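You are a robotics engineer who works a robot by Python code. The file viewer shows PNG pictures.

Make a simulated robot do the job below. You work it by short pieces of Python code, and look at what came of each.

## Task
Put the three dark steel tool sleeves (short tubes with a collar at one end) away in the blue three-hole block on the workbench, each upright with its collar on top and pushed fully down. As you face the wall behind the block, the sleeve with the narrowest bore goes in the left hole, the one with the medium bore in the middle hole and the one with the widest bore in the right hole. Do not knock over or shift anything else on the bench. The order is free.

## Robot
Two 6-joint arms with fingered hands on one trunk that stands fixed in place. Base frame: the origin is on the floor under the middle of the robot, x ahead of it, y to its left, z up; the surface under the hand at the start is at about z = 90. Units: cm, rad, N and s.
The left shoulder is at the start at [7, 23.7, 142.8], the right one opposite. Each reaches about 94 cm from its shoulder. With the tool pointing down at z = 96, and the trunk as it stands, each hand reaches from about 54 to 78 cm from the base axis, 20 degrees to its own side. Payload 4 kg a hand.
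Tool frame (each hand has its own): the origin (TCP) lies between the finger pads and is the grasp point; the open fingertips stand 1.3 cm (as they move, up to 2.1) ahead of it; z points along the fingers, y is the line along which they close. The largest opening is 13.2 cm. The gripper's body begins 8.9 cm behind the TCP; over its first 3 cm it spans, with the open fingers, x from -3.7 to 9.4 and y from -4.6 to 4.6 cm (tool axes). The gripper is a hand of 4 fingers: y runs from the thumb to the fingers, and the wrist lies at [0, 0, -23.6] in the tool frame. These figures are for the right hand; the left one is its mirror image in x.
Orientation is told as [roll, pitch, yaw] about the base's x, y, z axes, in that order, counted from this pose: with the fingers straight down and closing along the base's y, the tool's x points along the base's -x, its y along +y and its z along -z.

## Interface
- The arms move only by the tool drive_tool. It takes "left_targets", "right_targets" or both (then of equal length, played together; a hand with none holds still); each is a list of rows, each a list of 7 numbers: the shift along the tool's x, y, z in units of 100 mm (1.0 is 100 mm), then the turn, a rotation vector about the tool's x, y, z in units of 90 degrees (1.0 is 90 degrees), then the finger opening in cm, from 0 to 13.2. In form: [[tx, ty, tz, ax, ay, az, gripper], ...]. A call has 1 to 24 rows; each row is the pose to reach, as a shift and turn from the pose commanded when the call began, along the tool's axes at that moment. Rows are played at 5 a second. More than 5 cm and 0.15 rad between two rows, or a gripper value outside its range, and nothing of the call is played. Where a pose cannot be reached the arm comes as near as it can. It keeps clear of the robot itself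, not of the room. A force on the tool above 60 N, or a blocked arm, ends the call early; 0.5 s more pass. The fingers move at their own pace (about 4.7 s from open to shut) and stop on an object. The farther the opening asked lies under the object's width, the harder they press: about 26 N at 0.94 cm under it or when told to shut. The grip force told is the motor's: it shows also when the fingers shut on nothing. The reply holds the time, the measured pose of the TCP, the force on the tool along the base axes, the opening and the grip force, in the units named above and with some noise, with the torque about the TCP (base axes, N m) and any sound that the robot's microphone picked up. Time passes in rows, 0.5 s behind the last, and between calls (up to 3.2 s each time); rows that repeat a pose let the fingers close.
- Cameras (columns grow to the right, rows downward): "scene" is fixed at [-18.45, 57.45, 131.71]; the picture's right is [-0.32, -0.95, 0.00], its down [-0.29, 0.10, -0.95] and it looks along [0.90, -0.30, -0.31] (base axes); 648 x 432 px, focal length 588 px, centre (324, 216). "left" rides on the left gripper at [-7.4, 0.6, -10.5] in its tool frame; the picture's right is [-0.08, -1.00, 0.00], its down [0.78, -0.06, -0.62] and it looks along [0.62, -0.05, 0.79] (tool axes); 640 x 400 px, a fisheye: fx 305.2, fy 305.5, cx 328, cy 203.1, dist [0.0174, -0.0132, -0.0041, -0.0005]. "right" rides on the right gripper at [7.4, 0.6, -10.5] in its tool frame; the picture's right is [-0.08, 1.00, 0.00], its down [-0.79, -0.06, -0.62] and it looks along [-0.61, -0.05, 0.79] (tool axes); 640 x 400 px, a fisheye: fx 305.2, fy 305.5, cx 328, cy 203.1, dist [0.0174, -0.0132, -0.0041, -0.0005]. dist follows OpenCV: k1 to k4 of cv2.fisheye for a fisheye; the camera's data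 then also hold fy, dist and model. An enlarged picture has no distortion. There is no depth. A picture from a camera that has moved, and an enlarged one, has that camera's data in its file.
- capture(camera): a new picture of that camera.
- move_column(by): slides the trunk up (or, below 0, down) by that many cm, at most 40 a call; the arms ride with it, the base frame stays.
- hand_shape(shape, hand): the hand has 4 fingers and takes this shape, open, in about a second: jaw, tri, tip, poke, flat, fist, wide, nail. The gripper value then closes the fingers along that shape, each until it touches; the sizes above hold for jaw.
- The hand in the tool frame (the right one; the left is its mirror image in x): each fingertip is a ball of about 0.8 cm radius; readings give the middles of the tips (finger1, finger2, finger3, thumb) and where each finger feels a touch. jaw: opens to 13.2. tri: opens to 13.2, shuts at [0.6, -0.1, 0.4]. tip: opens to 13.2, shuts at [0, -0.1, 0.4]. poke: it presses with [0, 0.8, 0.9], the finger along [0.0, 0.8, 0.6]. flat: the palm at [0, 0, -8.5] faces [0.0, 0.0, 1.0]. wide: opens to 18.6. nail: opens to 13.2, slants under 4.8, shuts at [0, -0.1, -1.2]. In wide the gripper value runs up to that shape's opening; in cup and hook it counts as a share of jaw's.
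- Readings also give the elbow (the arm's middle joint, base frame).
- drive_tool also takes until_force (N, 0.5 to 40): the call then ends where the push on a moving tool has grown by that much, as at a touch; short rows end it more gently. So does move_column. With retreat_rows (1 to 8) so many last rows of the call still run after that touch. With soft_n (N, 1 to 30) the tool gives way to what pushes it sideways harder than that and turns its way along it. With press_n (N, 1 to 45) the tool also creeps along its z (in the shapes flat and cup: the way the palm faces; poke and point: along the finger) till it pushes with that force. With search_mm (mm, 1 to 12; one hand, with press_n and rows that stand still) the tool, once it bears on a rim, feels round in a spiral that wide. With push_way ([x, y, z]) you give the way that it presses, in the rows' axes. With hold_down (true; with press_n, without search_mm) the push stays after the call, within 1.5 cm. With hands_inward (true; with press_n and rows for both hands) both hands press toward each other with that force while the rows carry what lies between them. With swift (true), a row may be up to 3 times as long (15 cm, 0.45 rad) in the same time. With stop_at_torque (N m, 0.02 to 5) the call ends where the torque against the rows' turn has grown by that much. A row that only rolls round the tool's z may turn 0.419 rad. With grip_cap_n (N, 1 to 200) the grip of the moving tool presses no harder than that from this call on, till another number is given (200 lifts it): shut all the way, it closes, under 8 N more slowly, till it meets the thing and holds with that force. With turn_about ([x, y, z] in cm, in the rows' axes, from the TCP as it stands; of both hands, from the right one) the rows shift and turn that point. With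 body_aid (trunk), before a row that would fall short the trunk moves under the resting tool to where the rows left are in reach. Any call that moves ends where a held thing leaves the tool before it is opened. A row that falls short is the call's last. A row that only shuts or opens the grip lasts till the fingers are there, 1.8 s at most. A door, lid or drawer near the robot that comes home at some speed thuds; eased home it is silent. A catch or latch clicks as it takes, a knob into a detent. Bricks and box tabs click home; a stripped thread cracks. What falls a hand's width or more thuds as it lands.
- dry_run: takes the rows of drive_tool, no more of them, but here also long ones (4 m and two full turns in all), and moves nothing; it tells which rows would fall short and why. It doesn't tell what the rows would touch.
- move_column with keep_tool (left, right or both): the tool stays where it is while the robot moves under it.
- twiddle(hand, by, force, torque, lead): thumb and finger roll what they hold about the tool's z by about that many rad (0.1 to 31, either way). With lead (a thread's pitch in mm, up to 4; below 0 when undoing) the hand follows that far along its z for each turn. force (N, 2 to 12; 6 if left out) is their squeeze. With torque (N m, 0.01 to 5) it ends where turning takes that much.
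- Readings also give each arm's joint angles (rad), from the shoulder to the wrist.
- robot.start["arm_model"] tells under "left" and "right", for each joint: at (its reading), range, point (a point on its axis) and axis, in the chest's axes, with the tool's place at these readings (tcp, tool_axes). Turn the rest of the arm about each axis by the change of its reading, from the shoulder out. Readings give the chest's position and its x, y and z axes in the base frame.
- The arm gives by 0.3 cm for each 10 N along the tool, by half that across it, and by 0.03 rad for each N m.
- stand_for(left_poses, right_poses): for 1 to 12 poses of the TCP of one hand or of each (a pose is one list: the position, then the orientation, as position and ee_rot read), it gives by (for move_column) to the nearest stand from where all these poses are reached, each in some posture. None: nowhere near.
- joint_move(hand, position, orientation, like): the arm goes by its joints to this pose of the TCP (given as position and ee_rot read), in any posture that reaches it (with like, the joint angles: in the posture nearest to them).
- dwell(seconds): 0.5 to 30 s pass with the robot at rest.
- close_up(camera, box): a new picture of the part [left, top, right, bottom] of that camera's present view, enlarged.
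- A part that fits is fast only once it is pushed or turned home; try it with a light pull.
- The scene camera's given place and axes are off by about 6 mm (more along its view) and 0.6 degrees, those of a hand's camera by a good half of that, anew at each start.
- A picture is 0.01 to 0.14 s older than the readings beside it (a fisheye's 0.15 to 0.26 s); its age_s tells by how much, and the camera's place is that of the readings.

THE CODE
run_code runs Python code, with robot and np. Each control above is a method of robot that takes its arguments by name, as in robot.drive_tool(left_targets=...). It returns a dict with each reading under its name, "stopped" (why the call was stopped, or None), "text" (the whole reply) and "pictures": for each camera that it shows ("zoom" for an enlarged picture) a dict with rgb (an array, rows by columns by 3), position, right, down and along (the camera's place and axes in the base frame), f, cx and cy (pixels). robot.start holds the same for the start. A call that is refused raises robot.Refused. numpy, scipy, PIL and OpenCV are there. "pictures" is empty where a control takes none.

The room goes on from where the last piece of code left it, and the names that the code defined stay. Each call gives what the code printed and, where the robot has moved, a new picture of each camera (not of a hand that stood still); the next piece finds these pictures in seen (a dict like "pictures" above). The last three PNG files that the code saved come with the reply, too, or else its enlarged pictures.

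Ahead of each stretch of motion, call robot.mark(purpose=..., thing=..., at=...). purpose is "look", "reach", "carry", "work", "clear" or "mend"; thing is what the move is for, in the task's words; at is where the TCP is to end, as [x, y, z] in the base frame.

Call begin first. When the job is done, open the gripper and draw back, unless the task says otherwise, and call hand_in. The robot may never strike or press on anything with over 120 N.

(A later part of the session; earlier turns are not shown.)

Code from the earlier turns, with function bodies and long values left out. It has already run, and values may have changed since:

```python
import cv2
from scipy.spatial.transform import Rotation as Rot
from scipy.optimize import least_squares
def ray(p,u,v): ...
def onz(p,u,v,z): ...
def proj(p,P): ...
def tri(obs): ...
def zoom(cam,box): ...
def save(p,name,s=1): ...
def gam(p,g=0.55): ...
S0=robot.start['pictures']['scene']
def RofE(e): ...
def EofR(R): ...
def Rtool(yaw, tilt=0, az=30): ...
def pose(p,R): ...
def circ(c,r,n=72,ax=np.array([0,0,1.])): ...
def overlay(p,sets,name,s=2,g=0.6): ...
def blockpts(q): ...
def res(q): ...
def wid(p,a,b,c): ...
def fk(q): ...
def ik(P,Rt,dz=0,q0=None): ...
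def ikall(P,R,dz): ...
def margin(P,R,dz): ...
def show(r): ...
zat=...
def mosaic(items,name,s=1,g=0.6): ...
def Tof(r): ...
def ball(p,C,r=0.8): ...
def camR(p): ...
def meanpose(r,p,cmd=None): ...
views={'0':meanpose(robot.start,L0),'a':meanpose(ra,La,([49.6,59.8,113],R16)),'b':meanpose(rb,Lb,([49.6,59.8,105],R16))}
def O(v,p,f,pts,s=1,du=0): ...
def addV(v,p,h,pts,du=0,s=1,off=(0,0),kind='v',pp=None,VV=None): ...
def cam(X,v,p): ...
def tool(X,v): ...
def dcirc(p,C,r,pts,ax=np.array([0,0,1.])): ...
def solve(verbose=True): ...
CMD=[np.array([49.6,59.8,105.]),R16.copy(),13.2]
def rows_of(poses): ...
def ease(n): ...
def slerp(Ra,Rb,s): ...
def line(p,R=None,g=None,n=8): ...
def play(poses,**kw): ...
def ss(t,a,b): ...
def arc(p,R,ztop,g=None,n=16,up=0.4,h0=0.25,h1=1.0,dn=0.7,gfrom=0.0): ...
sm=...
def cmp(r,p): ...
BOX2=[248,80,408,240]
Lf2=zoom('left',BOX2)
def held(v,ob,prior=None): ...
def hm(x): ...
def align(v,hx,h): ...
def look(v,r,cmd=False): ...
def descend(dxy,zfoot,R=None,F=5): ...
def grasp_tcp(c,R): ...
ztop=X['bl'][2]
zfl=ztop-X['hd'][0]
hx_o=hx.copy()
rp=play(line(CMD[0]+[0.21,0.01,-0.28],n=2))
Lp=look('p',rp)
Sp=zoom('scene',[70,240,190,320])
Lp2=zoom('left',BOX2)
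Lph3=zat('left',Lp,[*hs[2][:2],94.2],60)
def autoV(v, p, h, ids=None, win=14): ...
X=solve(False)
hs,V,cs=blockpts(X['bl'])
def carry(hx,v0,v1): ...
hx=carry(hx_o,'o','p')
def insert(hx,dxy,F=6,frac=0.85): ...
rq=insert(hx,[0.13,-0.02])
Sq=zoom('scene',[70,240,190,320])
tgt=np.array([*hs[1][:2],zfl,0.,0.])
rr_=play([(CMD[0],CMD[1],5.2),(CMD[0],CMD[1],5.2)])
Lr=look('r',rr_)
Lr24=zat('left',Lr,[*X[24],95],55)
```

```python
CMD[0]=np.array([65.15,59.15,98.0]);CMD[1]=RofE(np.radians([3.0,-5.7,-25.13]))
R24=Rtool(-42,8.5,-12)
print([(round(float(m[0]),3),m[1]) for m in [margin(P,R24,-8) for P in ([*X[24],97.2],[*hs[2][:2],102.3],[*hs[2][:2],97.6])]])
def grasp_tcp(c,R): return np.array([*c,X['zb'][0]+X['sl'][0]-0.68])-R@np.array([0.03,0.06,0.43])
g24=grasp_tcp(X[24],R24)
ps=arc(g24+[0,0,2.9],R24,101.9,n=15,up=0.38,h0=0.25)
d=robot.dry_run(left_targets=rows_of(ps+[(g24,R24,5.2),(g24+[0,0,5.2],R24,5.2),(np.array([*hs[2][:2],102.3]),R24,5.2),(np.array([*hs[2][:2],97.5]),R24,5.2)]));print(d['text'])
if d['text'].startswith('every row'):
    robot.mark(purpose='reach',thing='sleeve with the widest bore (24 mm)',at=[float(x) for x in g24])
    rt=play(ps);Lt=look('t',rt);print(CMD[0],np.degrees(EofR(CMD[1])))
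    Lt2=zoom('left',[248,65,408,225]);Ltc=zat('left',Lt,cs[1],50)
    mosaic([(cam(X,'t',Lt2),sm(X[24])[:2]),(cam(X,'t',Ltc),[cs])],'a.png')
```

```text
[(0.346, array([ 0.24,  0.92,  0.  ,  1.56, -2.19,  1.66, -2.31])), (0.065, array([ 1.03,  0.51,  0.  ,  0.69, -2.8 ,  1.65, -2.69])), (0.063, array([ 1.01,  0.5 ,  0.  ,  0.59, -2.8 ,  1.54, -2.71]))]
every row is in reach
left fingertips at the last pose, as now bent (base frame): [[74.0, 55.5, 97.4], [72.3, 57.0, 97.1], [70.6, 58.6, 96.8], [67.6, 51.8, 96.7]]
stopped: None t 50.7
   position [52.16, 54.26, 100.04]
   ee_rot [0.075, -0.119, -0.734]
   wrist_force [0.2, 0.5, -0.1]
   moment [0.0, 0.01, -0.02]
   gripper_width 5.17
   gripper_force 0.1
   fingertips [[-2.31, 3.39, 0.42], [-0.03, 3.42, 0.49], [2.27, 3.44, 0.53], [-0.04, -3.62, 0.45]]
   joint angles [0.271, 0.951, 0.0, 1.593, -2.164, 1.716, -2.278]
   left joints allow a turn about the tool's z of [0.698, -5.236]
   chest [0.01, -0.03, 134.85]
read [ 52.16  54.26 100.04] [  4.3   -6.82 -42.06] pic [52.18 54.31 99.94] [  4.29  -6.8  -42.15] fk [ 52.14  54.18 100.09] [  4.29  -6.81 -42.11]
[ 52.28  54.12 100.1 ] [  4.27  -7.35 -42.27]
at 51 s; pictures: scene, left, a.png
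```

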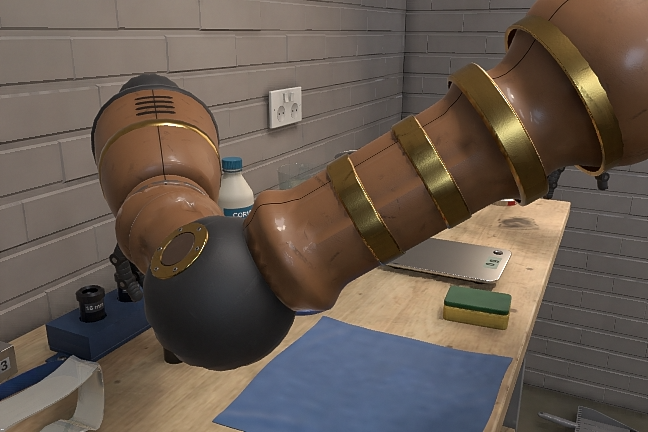

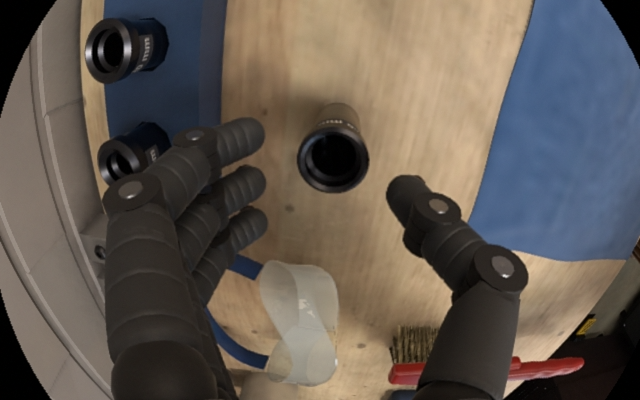

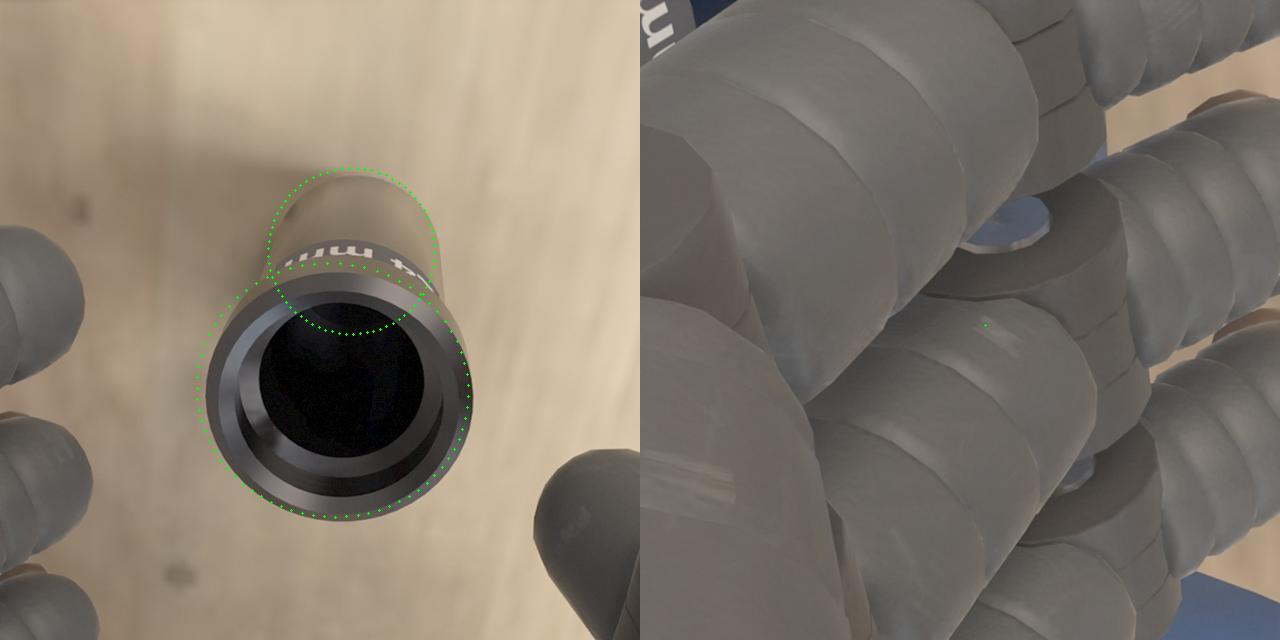

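```python
O('t',Lt2,('ce',24),[(206,395),(474,397),(341,272),(339,521)]);O('t',Lt2,('ba',24),[(355,175)])
X=solve(False);hs,V,cs=blockpts(X['bl']);print(hs,X['zb'],X[24],tool(X,'t')[0])
CMD[0]=tool(X,'t')[0];g24=grasp_tcp(X[24],R24)
ru=play(line(g24,R24,5.2,5));Lu=look('u',ru);Lu2=zoom('left',BOX2)
mosaic([(cam(X,'u',Lu2),sm(X[24])[:2]),(Lf2,[])],'a.png')
```

```text
[array([60.04, 64.53, 94.08]), array([65.02, 59.57, 94.08]), array([69.99, 54.61, 94.08])] [90.06] [52.33 54.24] [ 52.27  54.29 100.03]
stopped: None t 52.0
   position [52.19, 54.15, 97.04]
   ee_rot [0.074, -0.119, -0.741]
   wrist_force [-0.1, -0.3, 0.5]
   moment [0.0, 0.0, -0.01]
   gripper_width 5.17
   gripper_force 0.1
   fingertips [[-2.31, 3.39, 0.42], [-0.03, 3.42, 0.49], [2.27, 3.44, 0.53], [-0.04, -3.62, 0.45]]
   joint angles [0.243, 0.915, 0.0, 1.562, -2.201, 1.672, -2.311]
   left joints allow a turn about the tool's z of [0.698, -5.236]
   chest [0.02, -0.02, 134.85]
read [52.19 54.15 97.04] [  4.24  -6.82 -42.46] pic [52.2  54.25 97.06] [  4.21  -6.85 -42.61] fk [52.1  54.15 97.19] [  4.16  -6.79 -42.51]
at 52 s; pictures: scene, left, a.png
```

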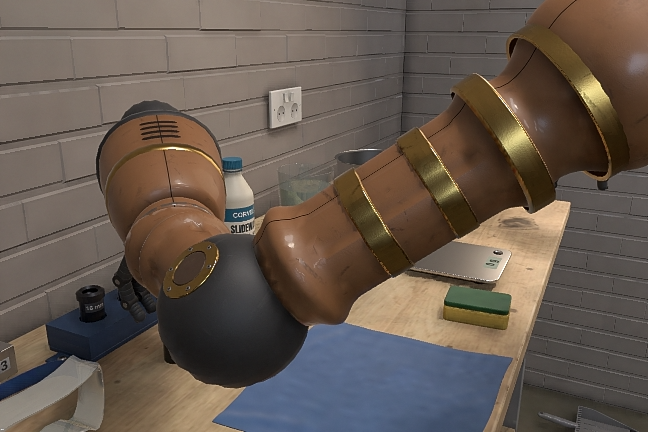

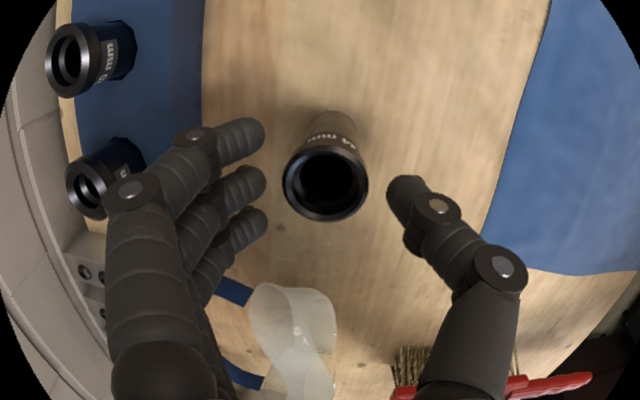

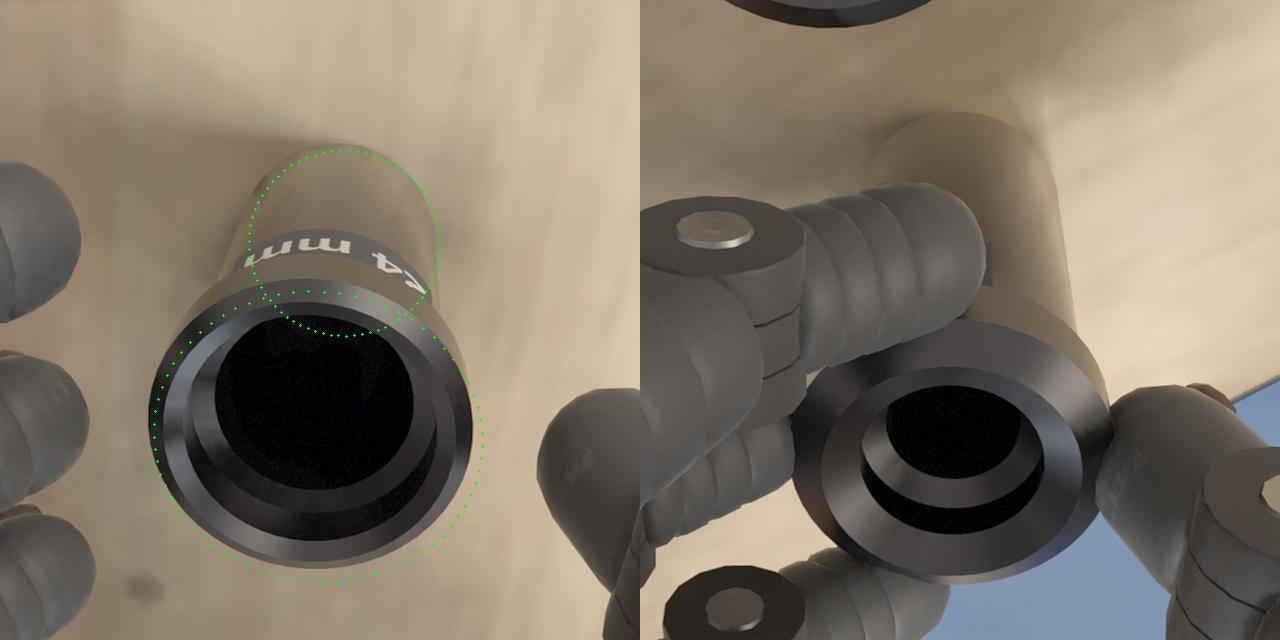

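```python
def collarT(p,pts,axT):
    q=cam(X,'T',p);s=least_squares(lambda c:dcirc(q,c,X['sl'][2],np.array(pts,float),axT),[0,0,0.1]);return s.x-axT*0.4
ref=collarT(Lf2,[(153,460),(470,440),(314,319),(314,584)],np.array([0,0,-1.]))
axT=tool(X,'u')[1].T@[0,0,1.]
cur=collarT(Lu2,[(148,420),(473,427),(314,279),(310,568)],axT);print(ref,cur)
dT=cur-np.array([0.0,0.06,0.45]);print(dT)
assert np.abs(dT).max()<0.45
tp=CMD[0]+R24@dT
rv=play([(tp,R24,4.4),(tp,R24,0),(tp,R24,0)],grip_cap_n=20);Lv=look('v',rv);Lv2=zoom('left',BOX2)
mosaic([(cam(X,'v',Lv2),sm(X[24])[:2])],'a.png')
```

```text
[0.26 0.15 0.56] [-0.04  0.18  0.62]
[-0.04  0.12  0.17]
stopped: None t 54.9
   position [52.33, 54.15, 96.93]
   ee_rot [0.074, -0.119, -0.741]
   wrist_force [-0.5, -0.4, -0.6]
   moment [0.01, 0.04, -0.02]
   gripper_width 2.22
   gripper_force 14.0
   fingertips [[-2.36, 0.98, 0.5], [-0.07, 2.57, 0.51], [2.21, 0.55, 0.37], [-0.02, -2.31, 0.3]]
   joint angles [0.246, 0.909, 0.0, 1.555, -2.208, 1.67, -2.316]
   left_mean force [-0.64, -0.33, 0.08]
   left_touch [[-1.81, 0.74, 0.36], [0.09, 1.89, 0.56], [1.72, 0.34, 0.49], [-0.02, -1.81, 0.42]]
   right_mean force [-0.11, 0.02, -0.12]
   left joints allow a turn about the tool's z of [0.698, -5.236]
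   chest [0.02, -0.02, 134.85]
read [52.33 54.15 96.93] [  4.24  -6.82 -42.46] pic [52.37 54.21 96.9 ] [  4.15  -6.82 -42.59] fk [52.22 54.21 96.99] [  4.21  -6.82 -42.48]
at 55 s; pictures: scene, left, a.png
```

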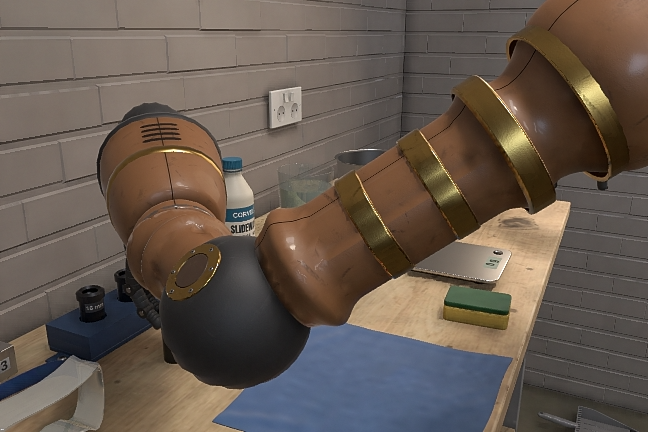

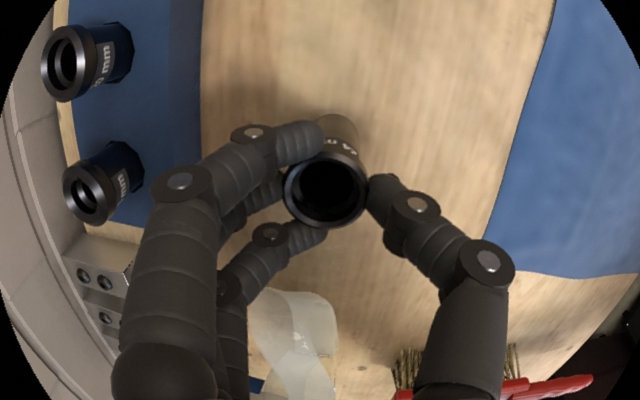

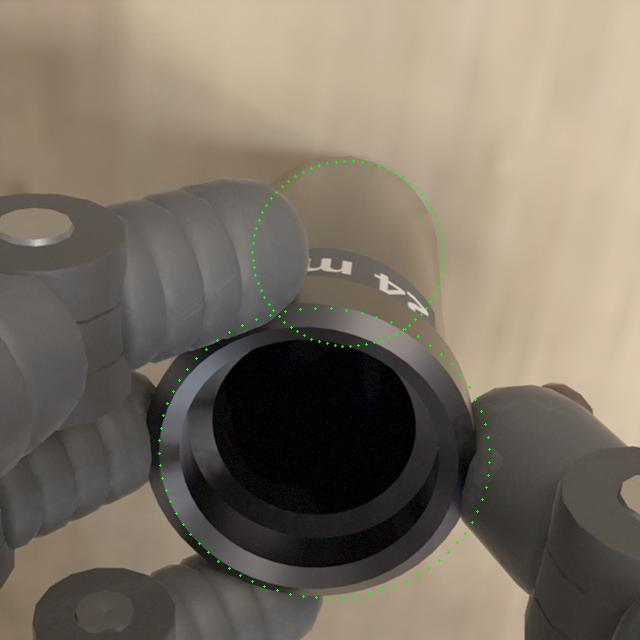

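```python
ztop=X['bl'][2];zfl=ztop-X['hd'][0];zb=X['zb'][0]
dest=CMD[0]+np.array([*(hs[2][:2]-X[24]+[0.15,0.03]),ztop+0.65-zb])
ps=arc(dest,R24,CMD[0][2]+ztop+1.4-zb,n=18,up=0.42,h0=0.17,h1=0.92,dn=0.65)
for p,_,_ in ps: p[1]-=1.2*np.sin(np.pi*(p[0]-CMD[0][0])/(dest[0]-CMD[0][0]))
print([(round(float((118.9-p[0]-p[1])/1.414-1.6),1),round(float(p[2]-CMD[0][2]+zb-ztop),1),round(float(np.linalg.norm(p[:2]-hs[1][:2])-3.45),1)) for p,_,_ in ps])
d=robot.dry_run(left_targets=rows_of(ps));print(d['text'])
if d['text'].startswith('every row'):
    robot.mark(purpose='carry',thing='sleeve with the widest bore (24 mm) to the right hole',at=[float(dest[0]),float(dest[1]),97.8])
    rw=play(ps);Lw=look('w',rw);print(CMD[0])
    Sw=zoom('scene',[100,222,220,302]);Lw2=zoom('left',BOX2);Lwc2=zat('left',Lw,cs[2],50);Lwc3=zat('left',Lw,cs[3],50)
    mosaic([(cam(X,'s',Sw),V)],'a.png',2,0.45);mosaic([(cam(X,'w',Lw2),V)],'b.png',1.5,0.5);mosaic([(cam(X,'w',Lwc2),[cs]),(cam(X,'w',Lwc3),[cs])],'c.png',1,0.5)
```

```text
[(7.1, -3.8, 10.3), (7.1, -3.1, 10.3), (7.1, -2.2, 10.3), (7.0, -1.1, 10.1), (6.6, 0.0, 9.5), (5.9, 0.9, 8.6), (5.0, 1.3, 7.5), (4.0, 1.4, 6.2), (2.7, 1.4, 4.9), (1.2, 1.4, 3.7), (-0.3, 1.4, 2.8), (-1.9, 1.4, 2.5), (-3.3, 1.3, 2.6), (-4.5, 1.2, 3.0), (-5.3, 1.0, 3.4), (-5.7, 0.8, 3.7), (-5.8, 0.7, 3.7), (-5.8, 0.7, 3.7)]
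every row is in reach
left fingertips at the last pose, as now bent (base frame): [[72.6, 53.6, 101.4], [72.0, 56.3, 101.2], [68.9, 56.3, 100.9], [68.7, 52.6, 101.0]]
stopped: None t 58.6
   position [70.25, 54.49, 101.49]
   ee_rot [0.071, -0.119, -0.744]
   wrist_force [0.4, -0.1, -0.5]
   moment [0.01, -0.03, -0.01]
   gripper_width 2.14
   gripper_force 20.1
   fingertips [[-2.33, 0.67, 0.38], [-0.07, 2.57, 0.51], [2.21, 0.55, 0.37], [-0.05, -2.29, 0.23]]
   joint angles [1.052, 0.503, 0.0, 0.642, -2.819, 1.628, -2.704]
   left_touch [[-1.78, 0.72, 0.31], [0.01, 2.01, 0.48], [1.77, 0.42, 0.4], [-0.09, -1.64, 0.33]]
   left joints allow a turn about the tool's z of [0.175, -5.585]
   chest [0.16, 0.06, 134.81]
read [ 70.25  54.49 101.49] [  4.07  -6.82 -42.63] pic [ 70.36  54.51 101.41] [  4.2   -6.86 -42.65] fk [ 70.26  54.47 101.43] [  4.16  -6.77 -42.61]
[ 70.19  54.64 101.6 ]
at 59 s; pictures: scene, left, a.png, b.png, c.png
```

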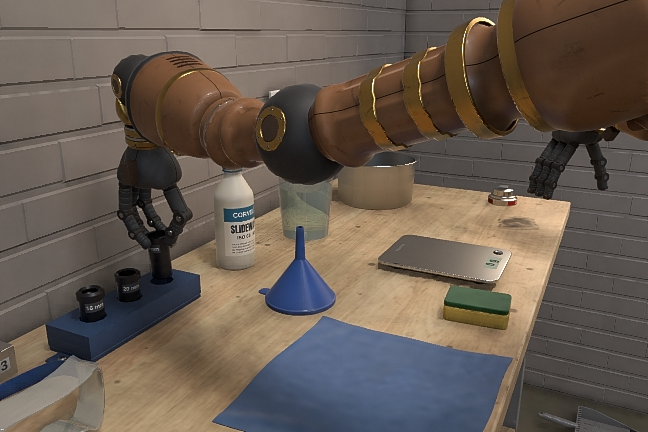

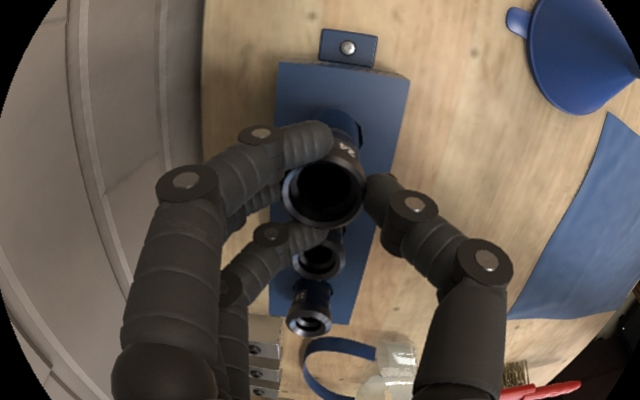

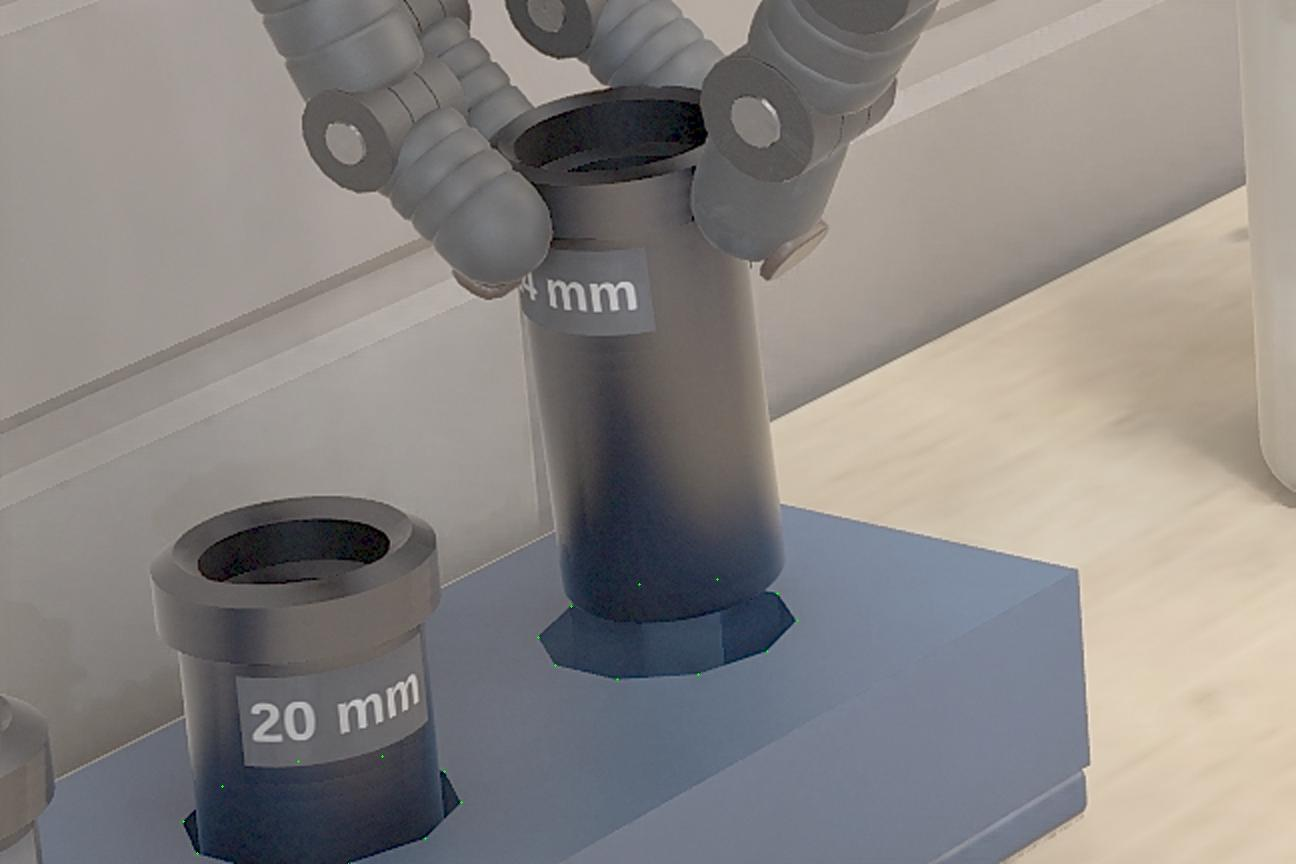

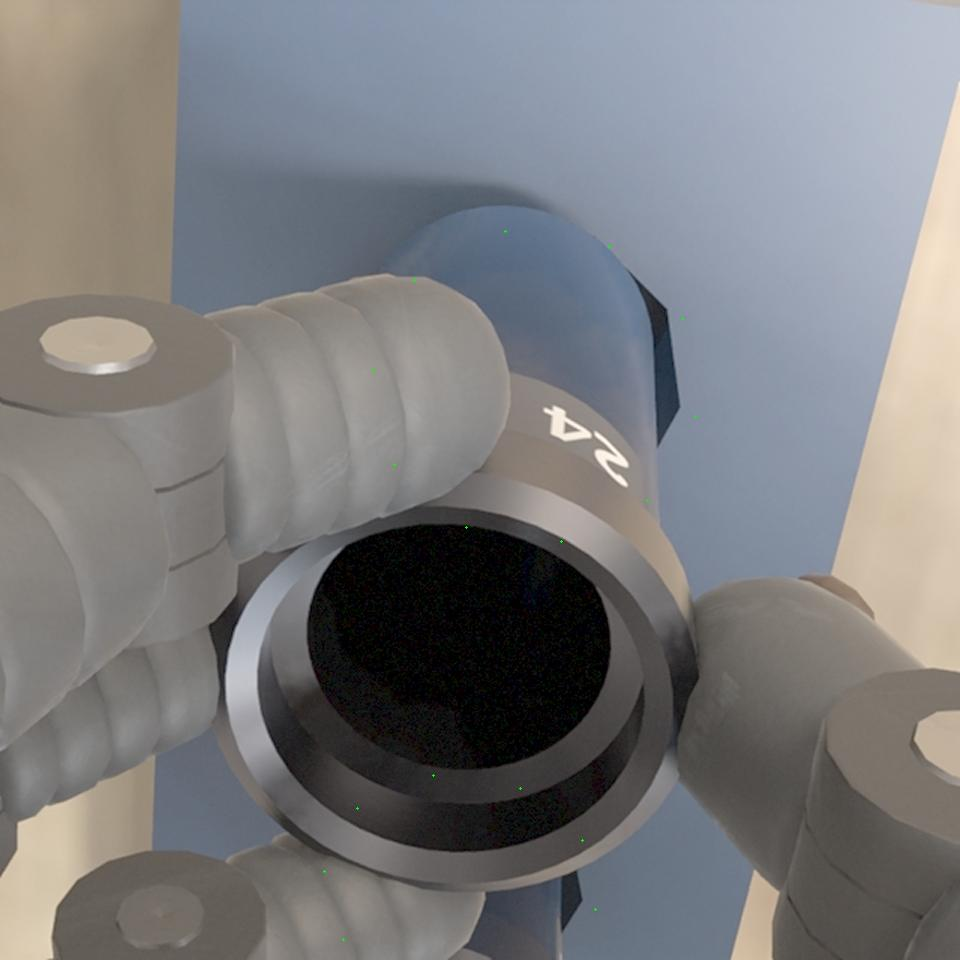

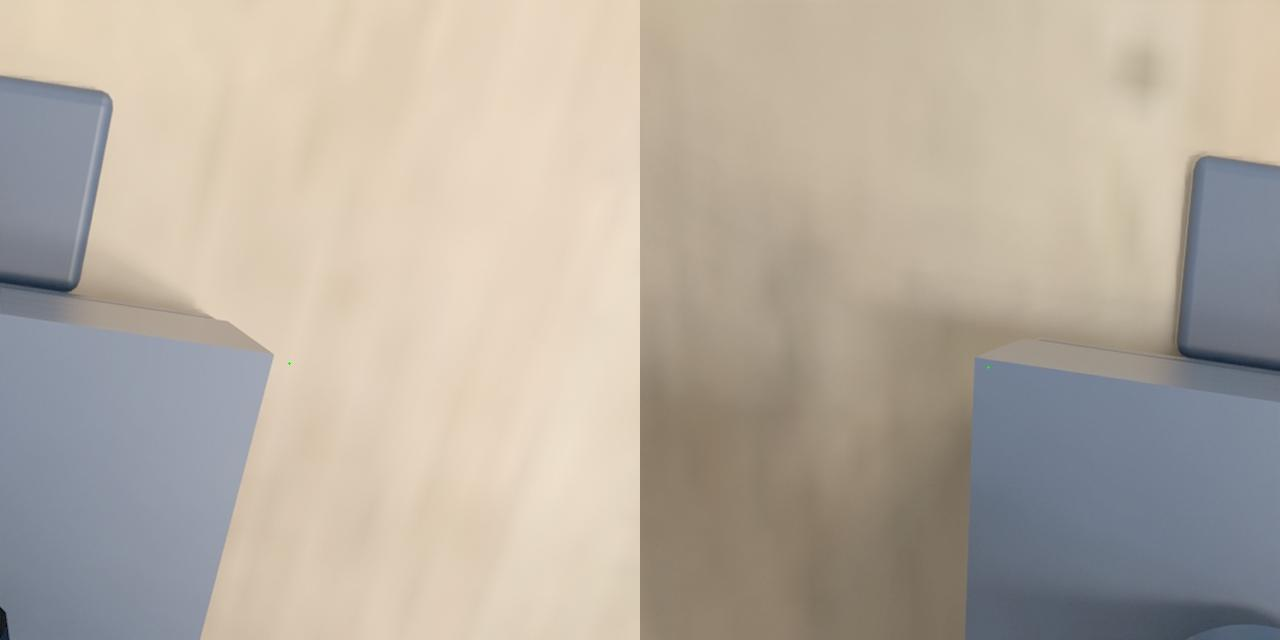

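```python
O('w',Lwc2,('c',2),(274,354));O('w',Lwc3,('c',3),(975,358),1,640)
addV('w',Lw2,2,[(667,309),(680,406)],s=1.5,pp=cam(X,'w',Lw2));addV('w',Lw2,1,[(582,900)],s=1.5,pp=cam(X,'w',Lw2))
X=solve(False);hs,V,cs=blockpts(X['bl']);print(hs,X['zb'],X['hc'],X['vw'])
hx=held('w',[('w',Lw2,'ce',np.array([(460,892),(216,720),(520,478),(620,540),(640,815)])/1.5),('w',Lw2,'ba',np.array([(505,205),(410,240),(600,245)])/1.5),('w',Lw2,'side',np.array([(656,400),(659,500)])/1.5),
 ('s',Sw,'side',np.array([(559,570),(522,310),(783,540),(752,280)])/2),('s',Sw,'ba',np.array([(640,622),(730,607),(585,613)])/2),('s',Sw,'ce',np.array([(590,186)])/2),('s',Sw,'cb',np.array([(590,241)])/2)])
print(hs[2]-hx[:3])
mosaic([(cam(X,'w',Lw2),V+hm(hx)),(cam(X,'s',Sw),V+hm(hx))],'b.png',1,0.5)
```

```text
[array([60.06, 64.51, 94.11]), array([65.04, 59.56, 94.11]), array([70.03, 54.6 , 94.11])] [90.1] [-0.03  0.08  0.06  0.   -0.   -0.  ] [-0.12 -0.05  0.06 -0.    0.    0.  ]
foot [70.54 54.38 94.69] lean deg [-1.95  2.7 ] res [ 2.5 -2.9  1.8 -2.5 -2.8  1.5  0.5 -1.5  2.3  2.3  2.3  2.2 -0.7  0.6
 -1.2 -1.3 -0.4 -0.2  1. ] tcp [ 70.18  54.45 101.51]
[-0.52  0.22 -0.58]
at 59 s; pictures: b.png
```

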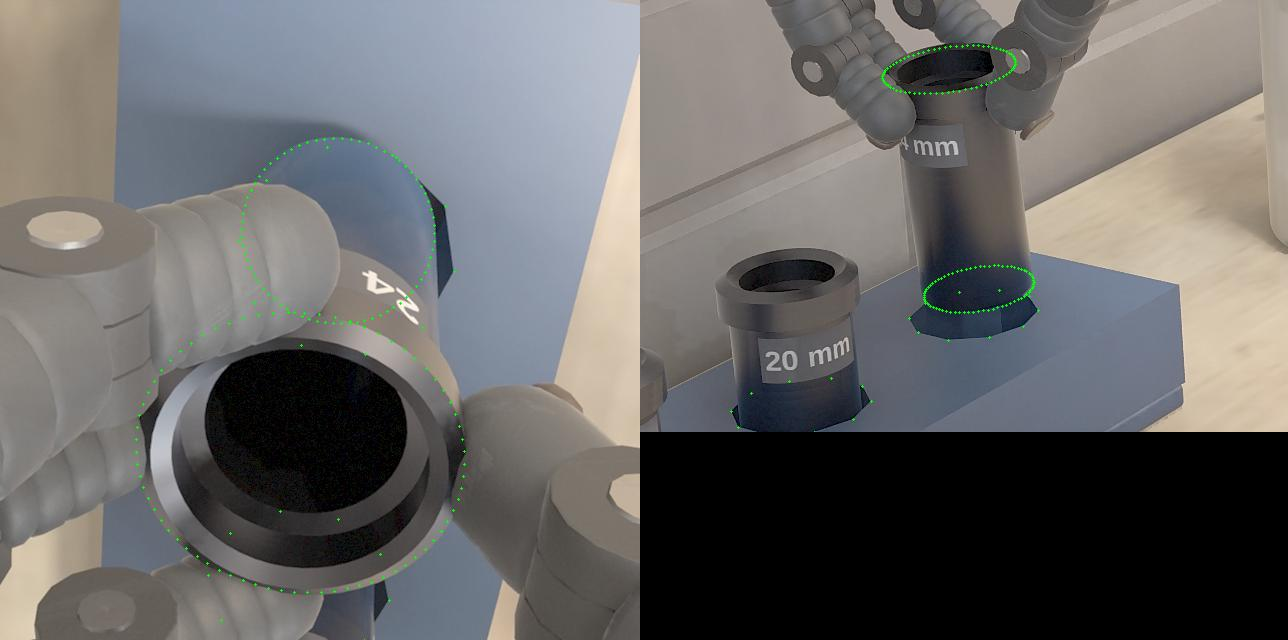

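```python
hx_w=hx.copy()
rx=play(line(CMD[0]+[-0.52,0.2,-0.27],n=3));Lx=look('x',rx)
Sx=zoom('scene',[100,222,220,302]);Lx2=zoom('left',BOX2);Lxc=zoom('left',[265,10,425,170])
hx=carry(hx_w,'w','x')
mosaic([(cam(X,'s',Sx),V)],'a.png',2,0.45);mosaic([(cam(X,'x',Lx2),V)],'b.png',1.5,0.5);mosaic([(cam(X,'x',Lxc),V+[cs])],'c.png',1.5,0.5)
```

```text
stopped: None t 59.5
   position [69.75, 54.63, 101.3]
   ee_rot [0.073, -0.12, -0.741]
   wrist_force [0.8, -0.2, -2.0]
   moment [-0.04, -0.03, 0.0]
   gripper_width 2.11
   gripper_force 19.7
   fingertips [[-2.32, 0.8, 0.52], [-0.07, 2.57, 0.51], [2.21, 0.55, 0.37], [-0.05, -2.29, 0.23]]
   joint angles [1.025, 0.511, 0.0, 0.679, -2.803, 1.641, -2.698]
   left_touch [[-1.79, 0.83, 0.33], [0.0, 1.96, 0.43], [1.79, 0.39, 0.47], [-0.07, -1.56, 0.3]]
   left joints allow a turn about the tool's z of [0.175, -5.585]
   chest [0.15, 0.07, 134.81]
read [ 69.75  54.63 101.3 ] [  4.18  -6.88 -42.46] pic [ 69.75  54.58 101.2 ] [  4.11  -6.82 -42.5 ] fk [ 69.78  54.59 101.18] [  4.11  -6.77 -42.62]
at 60 s; pictures: scene, left, a.png, b.png, c.png
```

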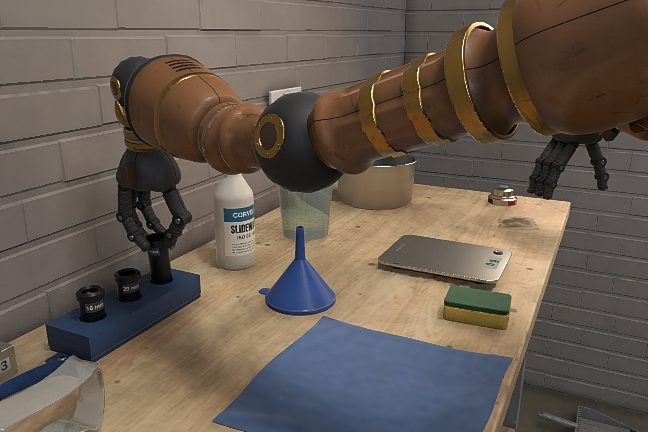

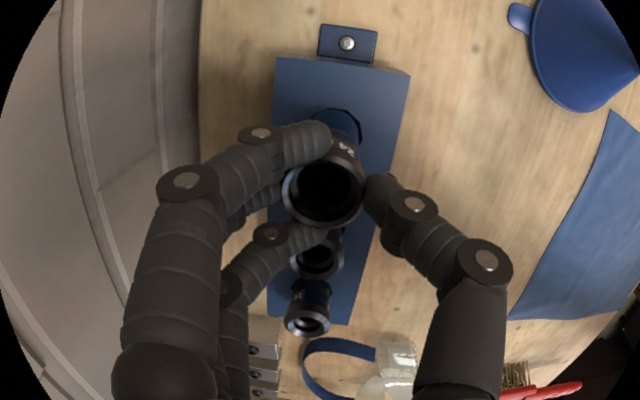

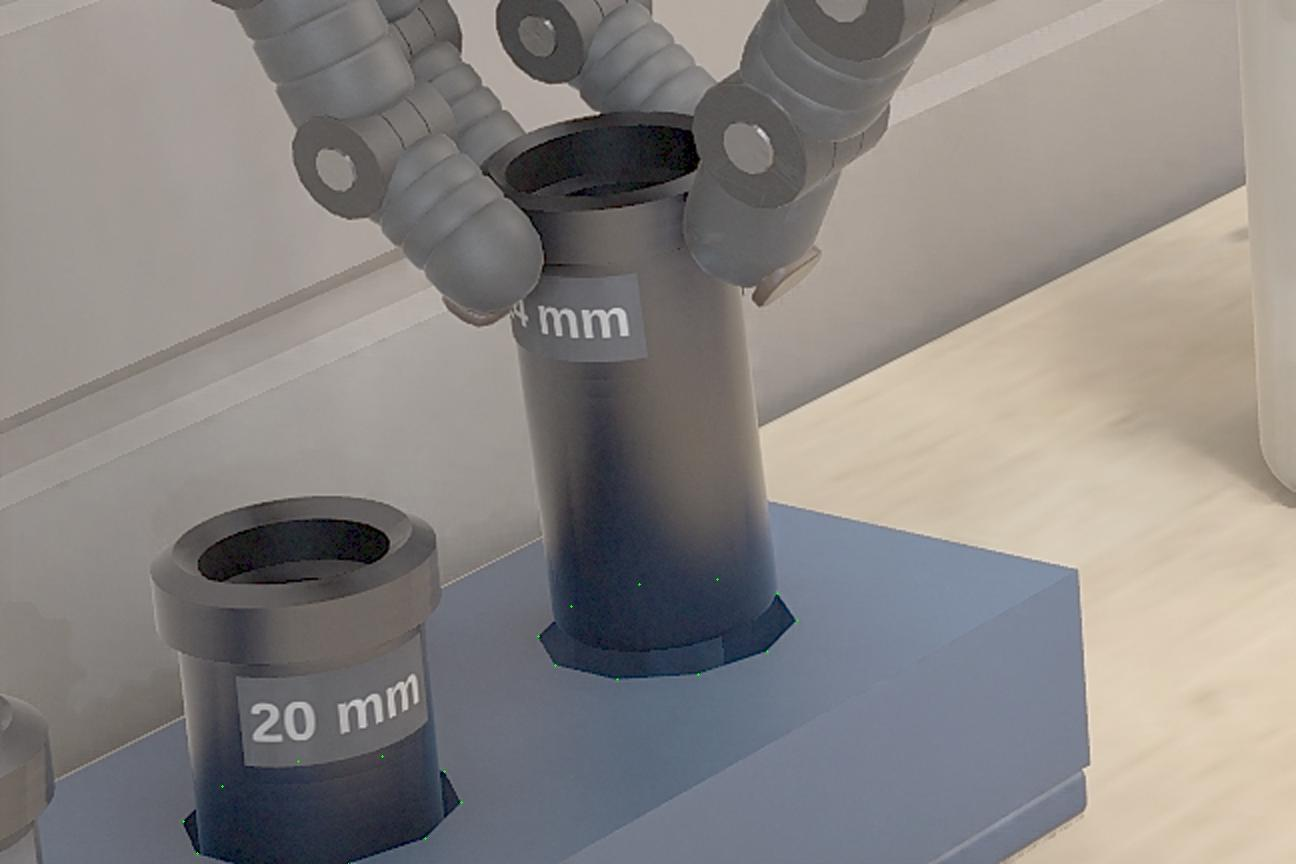

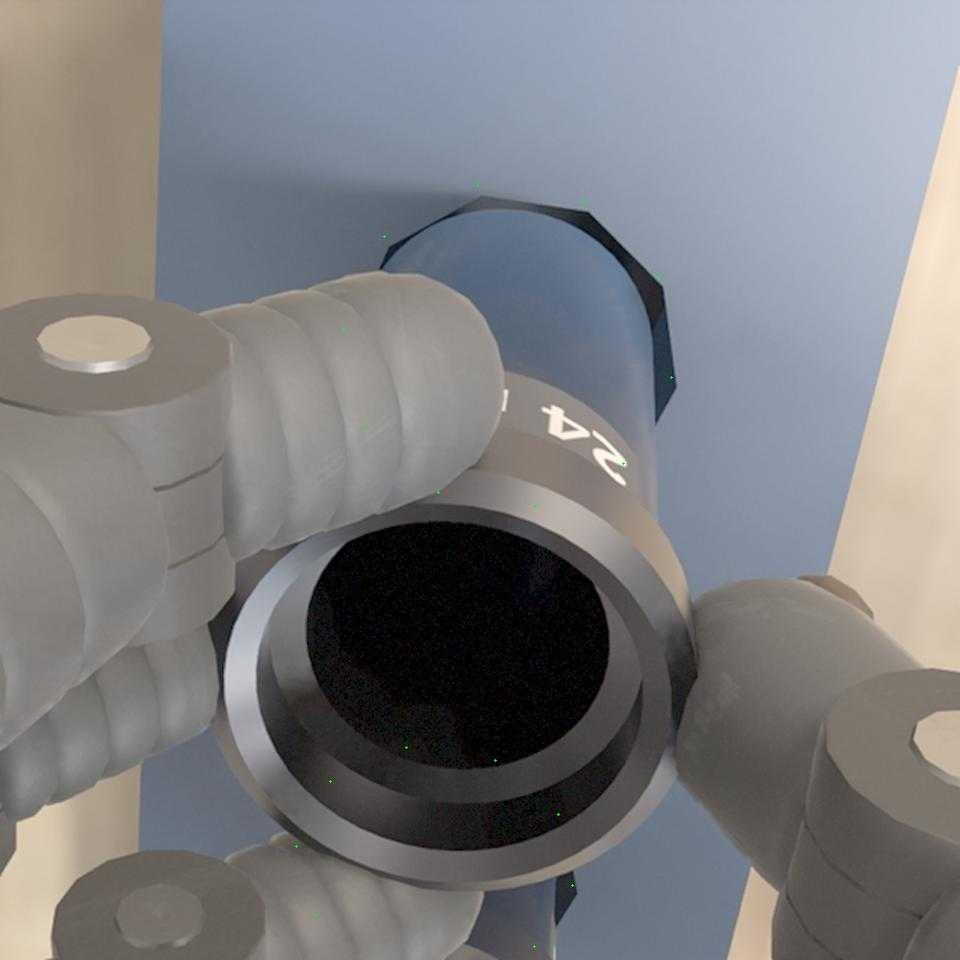

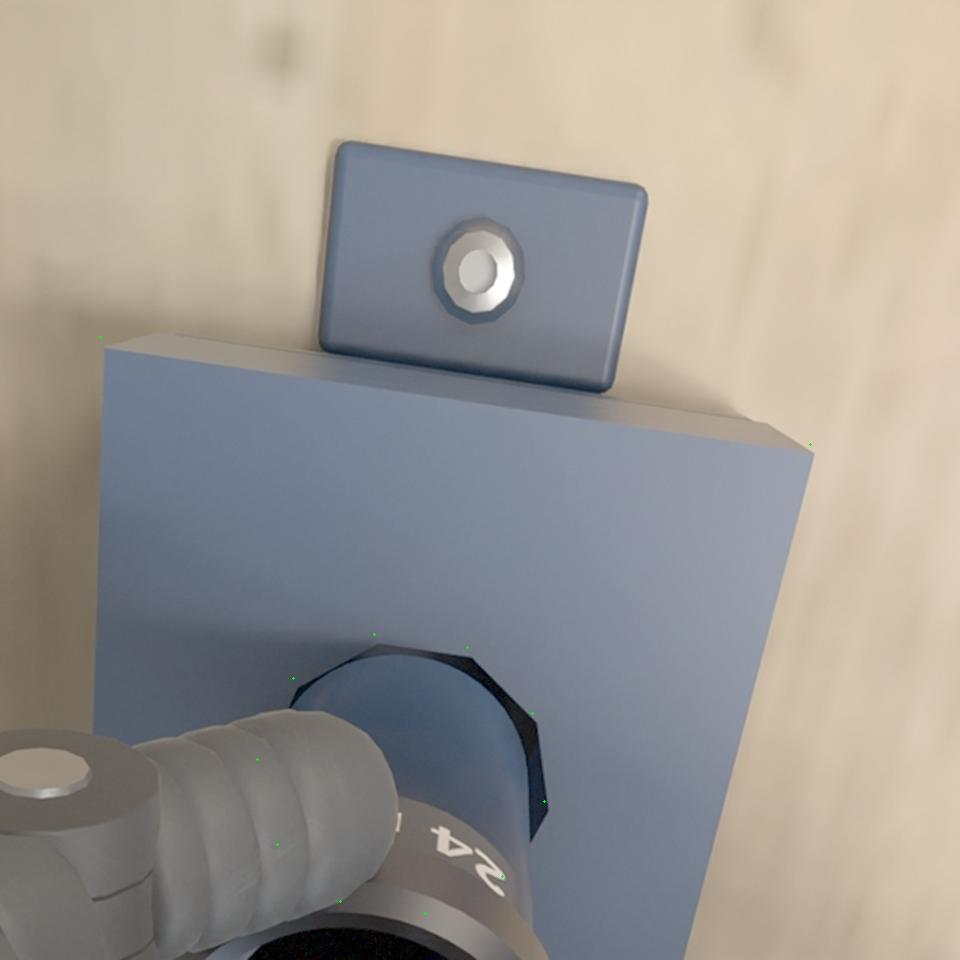

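```python
O('x',Lxc,('c',2),(814,454),1.5);O('x',Lxc,('c',3),(105,348),1.5)
addV('x',Lx2,2,[(389,247),(482,196),(589,211),(663,287),(677,386)],s=1.5,pp=cam(X,'x',Lx2));addV('x',Lx2,1,[(577,892)],s=1.5,pp=cam(X,'x',Lx2))
X=solve(False);hs,V,cs=blockpts(X['bl']);print(hs,X['zb'],X['hc'],X['vx'])
hx=held('x',[('x',Lx2,'ce',np.array([(460,891),(215,720),(520,476),(620,540),(640,813)])/1.5),('x',Lx2,'ba',np.array([(505,209),(410,243),(600,250)])/1.5),('x',Lx2,'side',np.array([(654,400),(657,500)])/1.5),
 ('s',Sx,'side',np.array([(550,597),(513,336),(774,566),(743,306)])/2),('s',Sx,'ba',np.array([(631,650),(721,635),(576,641)])/2),('s',Sx,'ce',np.array([(581,211)])/2),('s',Sx,'cb',np.array([(581,266)])/2)])
print(hs[2]-hx[:3],hs[2]-carry(hx_w,'w','x')[:3])
```

```text
[array([60.05, 64.53, 94.09]), array([65.03, 59.57, 94.09]), array([70.01, 54.62, 94.09])] [90.07] [-0.03  0.1   0.1   0.   -0.   -0.  ] [ 0.09 -0.01 -0.02 -0.   -0.   -0.  ]
foot [70.19 54.58 94.39] lean deg [-1.64  2.4 ] res [ 2.  -3.2  1.8 -2.8 -2.5  1.5  0.5 -1.5  2.   2.1  1.9  2.4 -0.6  0.1
 -1.  -1.2 -0.4 -0.6  0.5] tcp [ 69.83  54.59 101.24]
[-0.18  0.04 -0.3 ] [-0.22  0.1  -0.33]
at 60 s; pictures: none, as the robot has not moved
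```

```python
ztop=X['bl'][2];zfl=ztop-X['hd'][0]
robot.mark(purpose='work',thing='push the 24 mm sleeve down into the right hole',at=[69.7,54.55,97.8])
ry=insert(hx,[-0.19,0.03],frac=0.45)
Sy=zoom('scene',[100,222,220,302]);tgt=np.array([*hs[2][:2],zfl,0.,0.])
mosaic([(cam(X,'s',Sy),V+hm(tgt))],'a.png',2,0.45)
```

```text
every row is in reach
left fingertips at the last pose, as now bent (base frame): [[71.9, 53.6, 97.1], [71.3, 56.4, 97.0], [68.3, 56.5, 96.7], [68.1, 52.8, 96.8]]
stopped: stopped in row 16 (left hand): the force on the tool changed by as much as was asked; the commanded pose now lies on the row's line, as far along as the tool got t 63.4
   position [69.62, 54.44, 97.72]
   ee_rot [0.08, -0.105, -0.744]
   wrist_force [0.7, -0.5, 0.0]
   moment [-0.05, -0.01, 0.01]
   gripper_width 1.81
   gripper_force 19.8
   fingertips [[-2.33, 0.26, 0.41], [0.0, 2.7, 0.47], [2.2, -0.06, 0.22], [0.0, -2.17, 0.3]]
   joint angles [0.997, 0.496, 0.0, 0.635, -2.817, 1.564, -2.704]
   left_touch [[-1.81, 1.08, 0.42], [0.02, 2.2, 0.52], [1.78, 0.48, 0.1], [0.02, -1.38, 0.28]]
   left joints allow a turn about the tool's z of [0.175, -5.585]
   stopped in row 16 (left hand) the force on the tool changed by as much as was asked; the commanded pose now lies on the row's line, as far along as the tool got
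   chest [0.12, 0.01, 134.81]
at 63 s; pictures: scene, left, a.png
```

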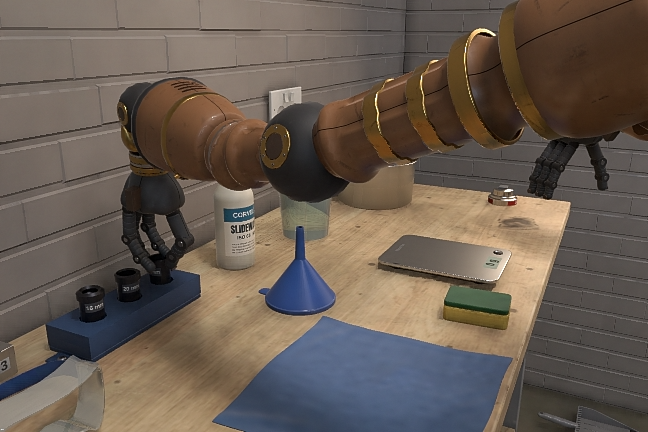

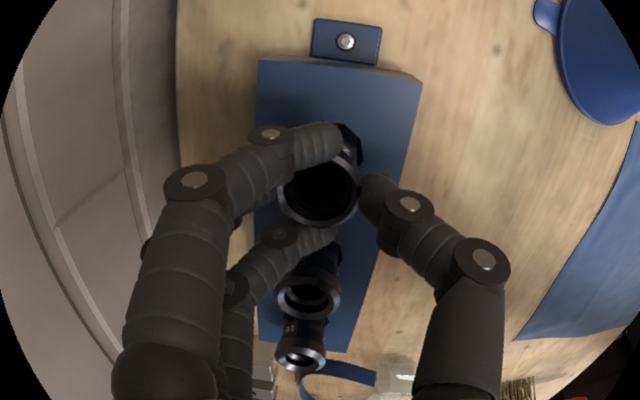

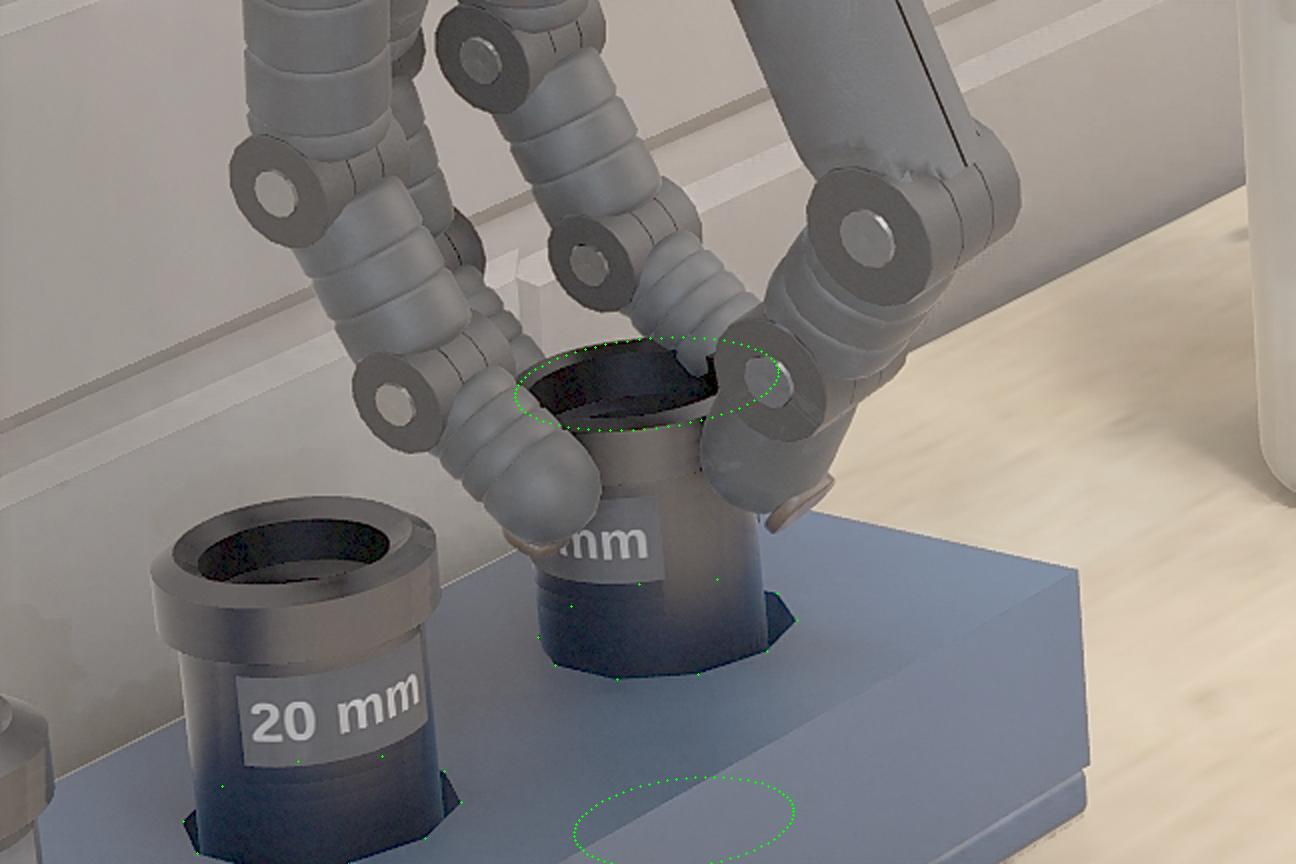

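```python
Ly=look('y',ry);CMD[0],CMD[1]=views['y']
end=CMD[0]+[-4.0,-1.5,10.0]
robot.mark(purpose='clear',thing='24 mm sleeve in the right hole',at=[float(x) for x in end])
rz=play([(CMD[0],CMD[1],5.8),(CMD[0],CMD[1],5.8)])
ps=arc(end,CMD[1],end[2],n=10,up=0.9,h0=0.35)
d=robot.dry_run(left_targets=rows_of(ps));print(d['text'])
if rz['left_gripper_width']>5 and 'left_touch' not in rz and d['text'].startswith('every row'):
    rE=play(ps);LE=look('E',rE)
SE=zoom('scene',[35,240,215,360])
sets=sum([hm(np.array([*h[:2],zfl,0.,0.]))[1:] for h in hs],[])
mosaic([(cam(X,'s',SE),sets)],'a.png',2,0.55)
S9=robot.capture(camera='scene')['pictures']['scene']
save(np.hstack([S0['rgb'],S9['rgb']]),'b.png')
```

```text
read [69.62 54.44 97.72] [  4.58  -6.02 -42.63] pic [69.75 54.42 97.71] [  4.7   -6.03 -42.62] fk [69.73 54.47 97.83] [  4.81  -6.1  -42.69]
stopped: None t 65.5
   position [69.62, 54.67, 97.87]
   ee_rot [0.079, -0.098, -0.744]
   wrist_force [0.6, 0.2, 0.1]
   moment [0.01, -0.04, -0.01]
   gripper_width 5.8
   gripper_force 0.0
   fingertips [[-2.3, 3.73, 0.6], [0.05, 3.64, 0.51], [2.28, 3.67, 0.51], [0.01, -3.84, 0.35]]
   joint angles [1.009, 0.494, 0.0, 0.613, -2.829, 1.562, -2.709]
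   left_mean force [-0.22, -1.1, 0.39]
   right_mean force [-0.05, 0.11, -0.01]
   left joints allow a turn about the tool's z of [0.175, -5.585]
   chest [0.11, 0.01, 134.81]
every row is in reach
left fingertips at the last pose, as now bent (base frame): [[69.9, 54.2, 107.5], [68.2, 55.7, 107.4], [66.5, 57.3, 107.2], [63.1, 50.2, 107.0]]
stopped: None t 67.9
   position [65.6, 52.94, 107.76]
   ee_rot [0.081, -0.098, -0.744]
   wrist_force [0.2, -0.5, 0.3]
   moment [0.01, 0.01, -0.01]
   gripper_width 5.8
   gripper_force 0.0
   fingertips [[-2.3, 3.73, 0.6], [0.05, 3.64, 0.51], [2.28, 3.67, 0.51], [0.01, -3.84, 0.35]]
   joint angles [0.892, 0.574, 0.0, 1.096, -2.705, 1.92, -2.574]
   left joints allow a turn about the tool's z of [0.349, -5.585]
   chest [0.11, 0.05, 134.81]
read [ 65.6   52.94 107.76] [  4.64  -5.61 -42.63] pic [ 65.66  53.09 107.69] [  4.54  -5.55 -42.63] fk [ 65.6   52.99 107.76] [  4.54  -5.6  -42.58]
at 68 s; pictures: scene, left, a.png, b.png
```

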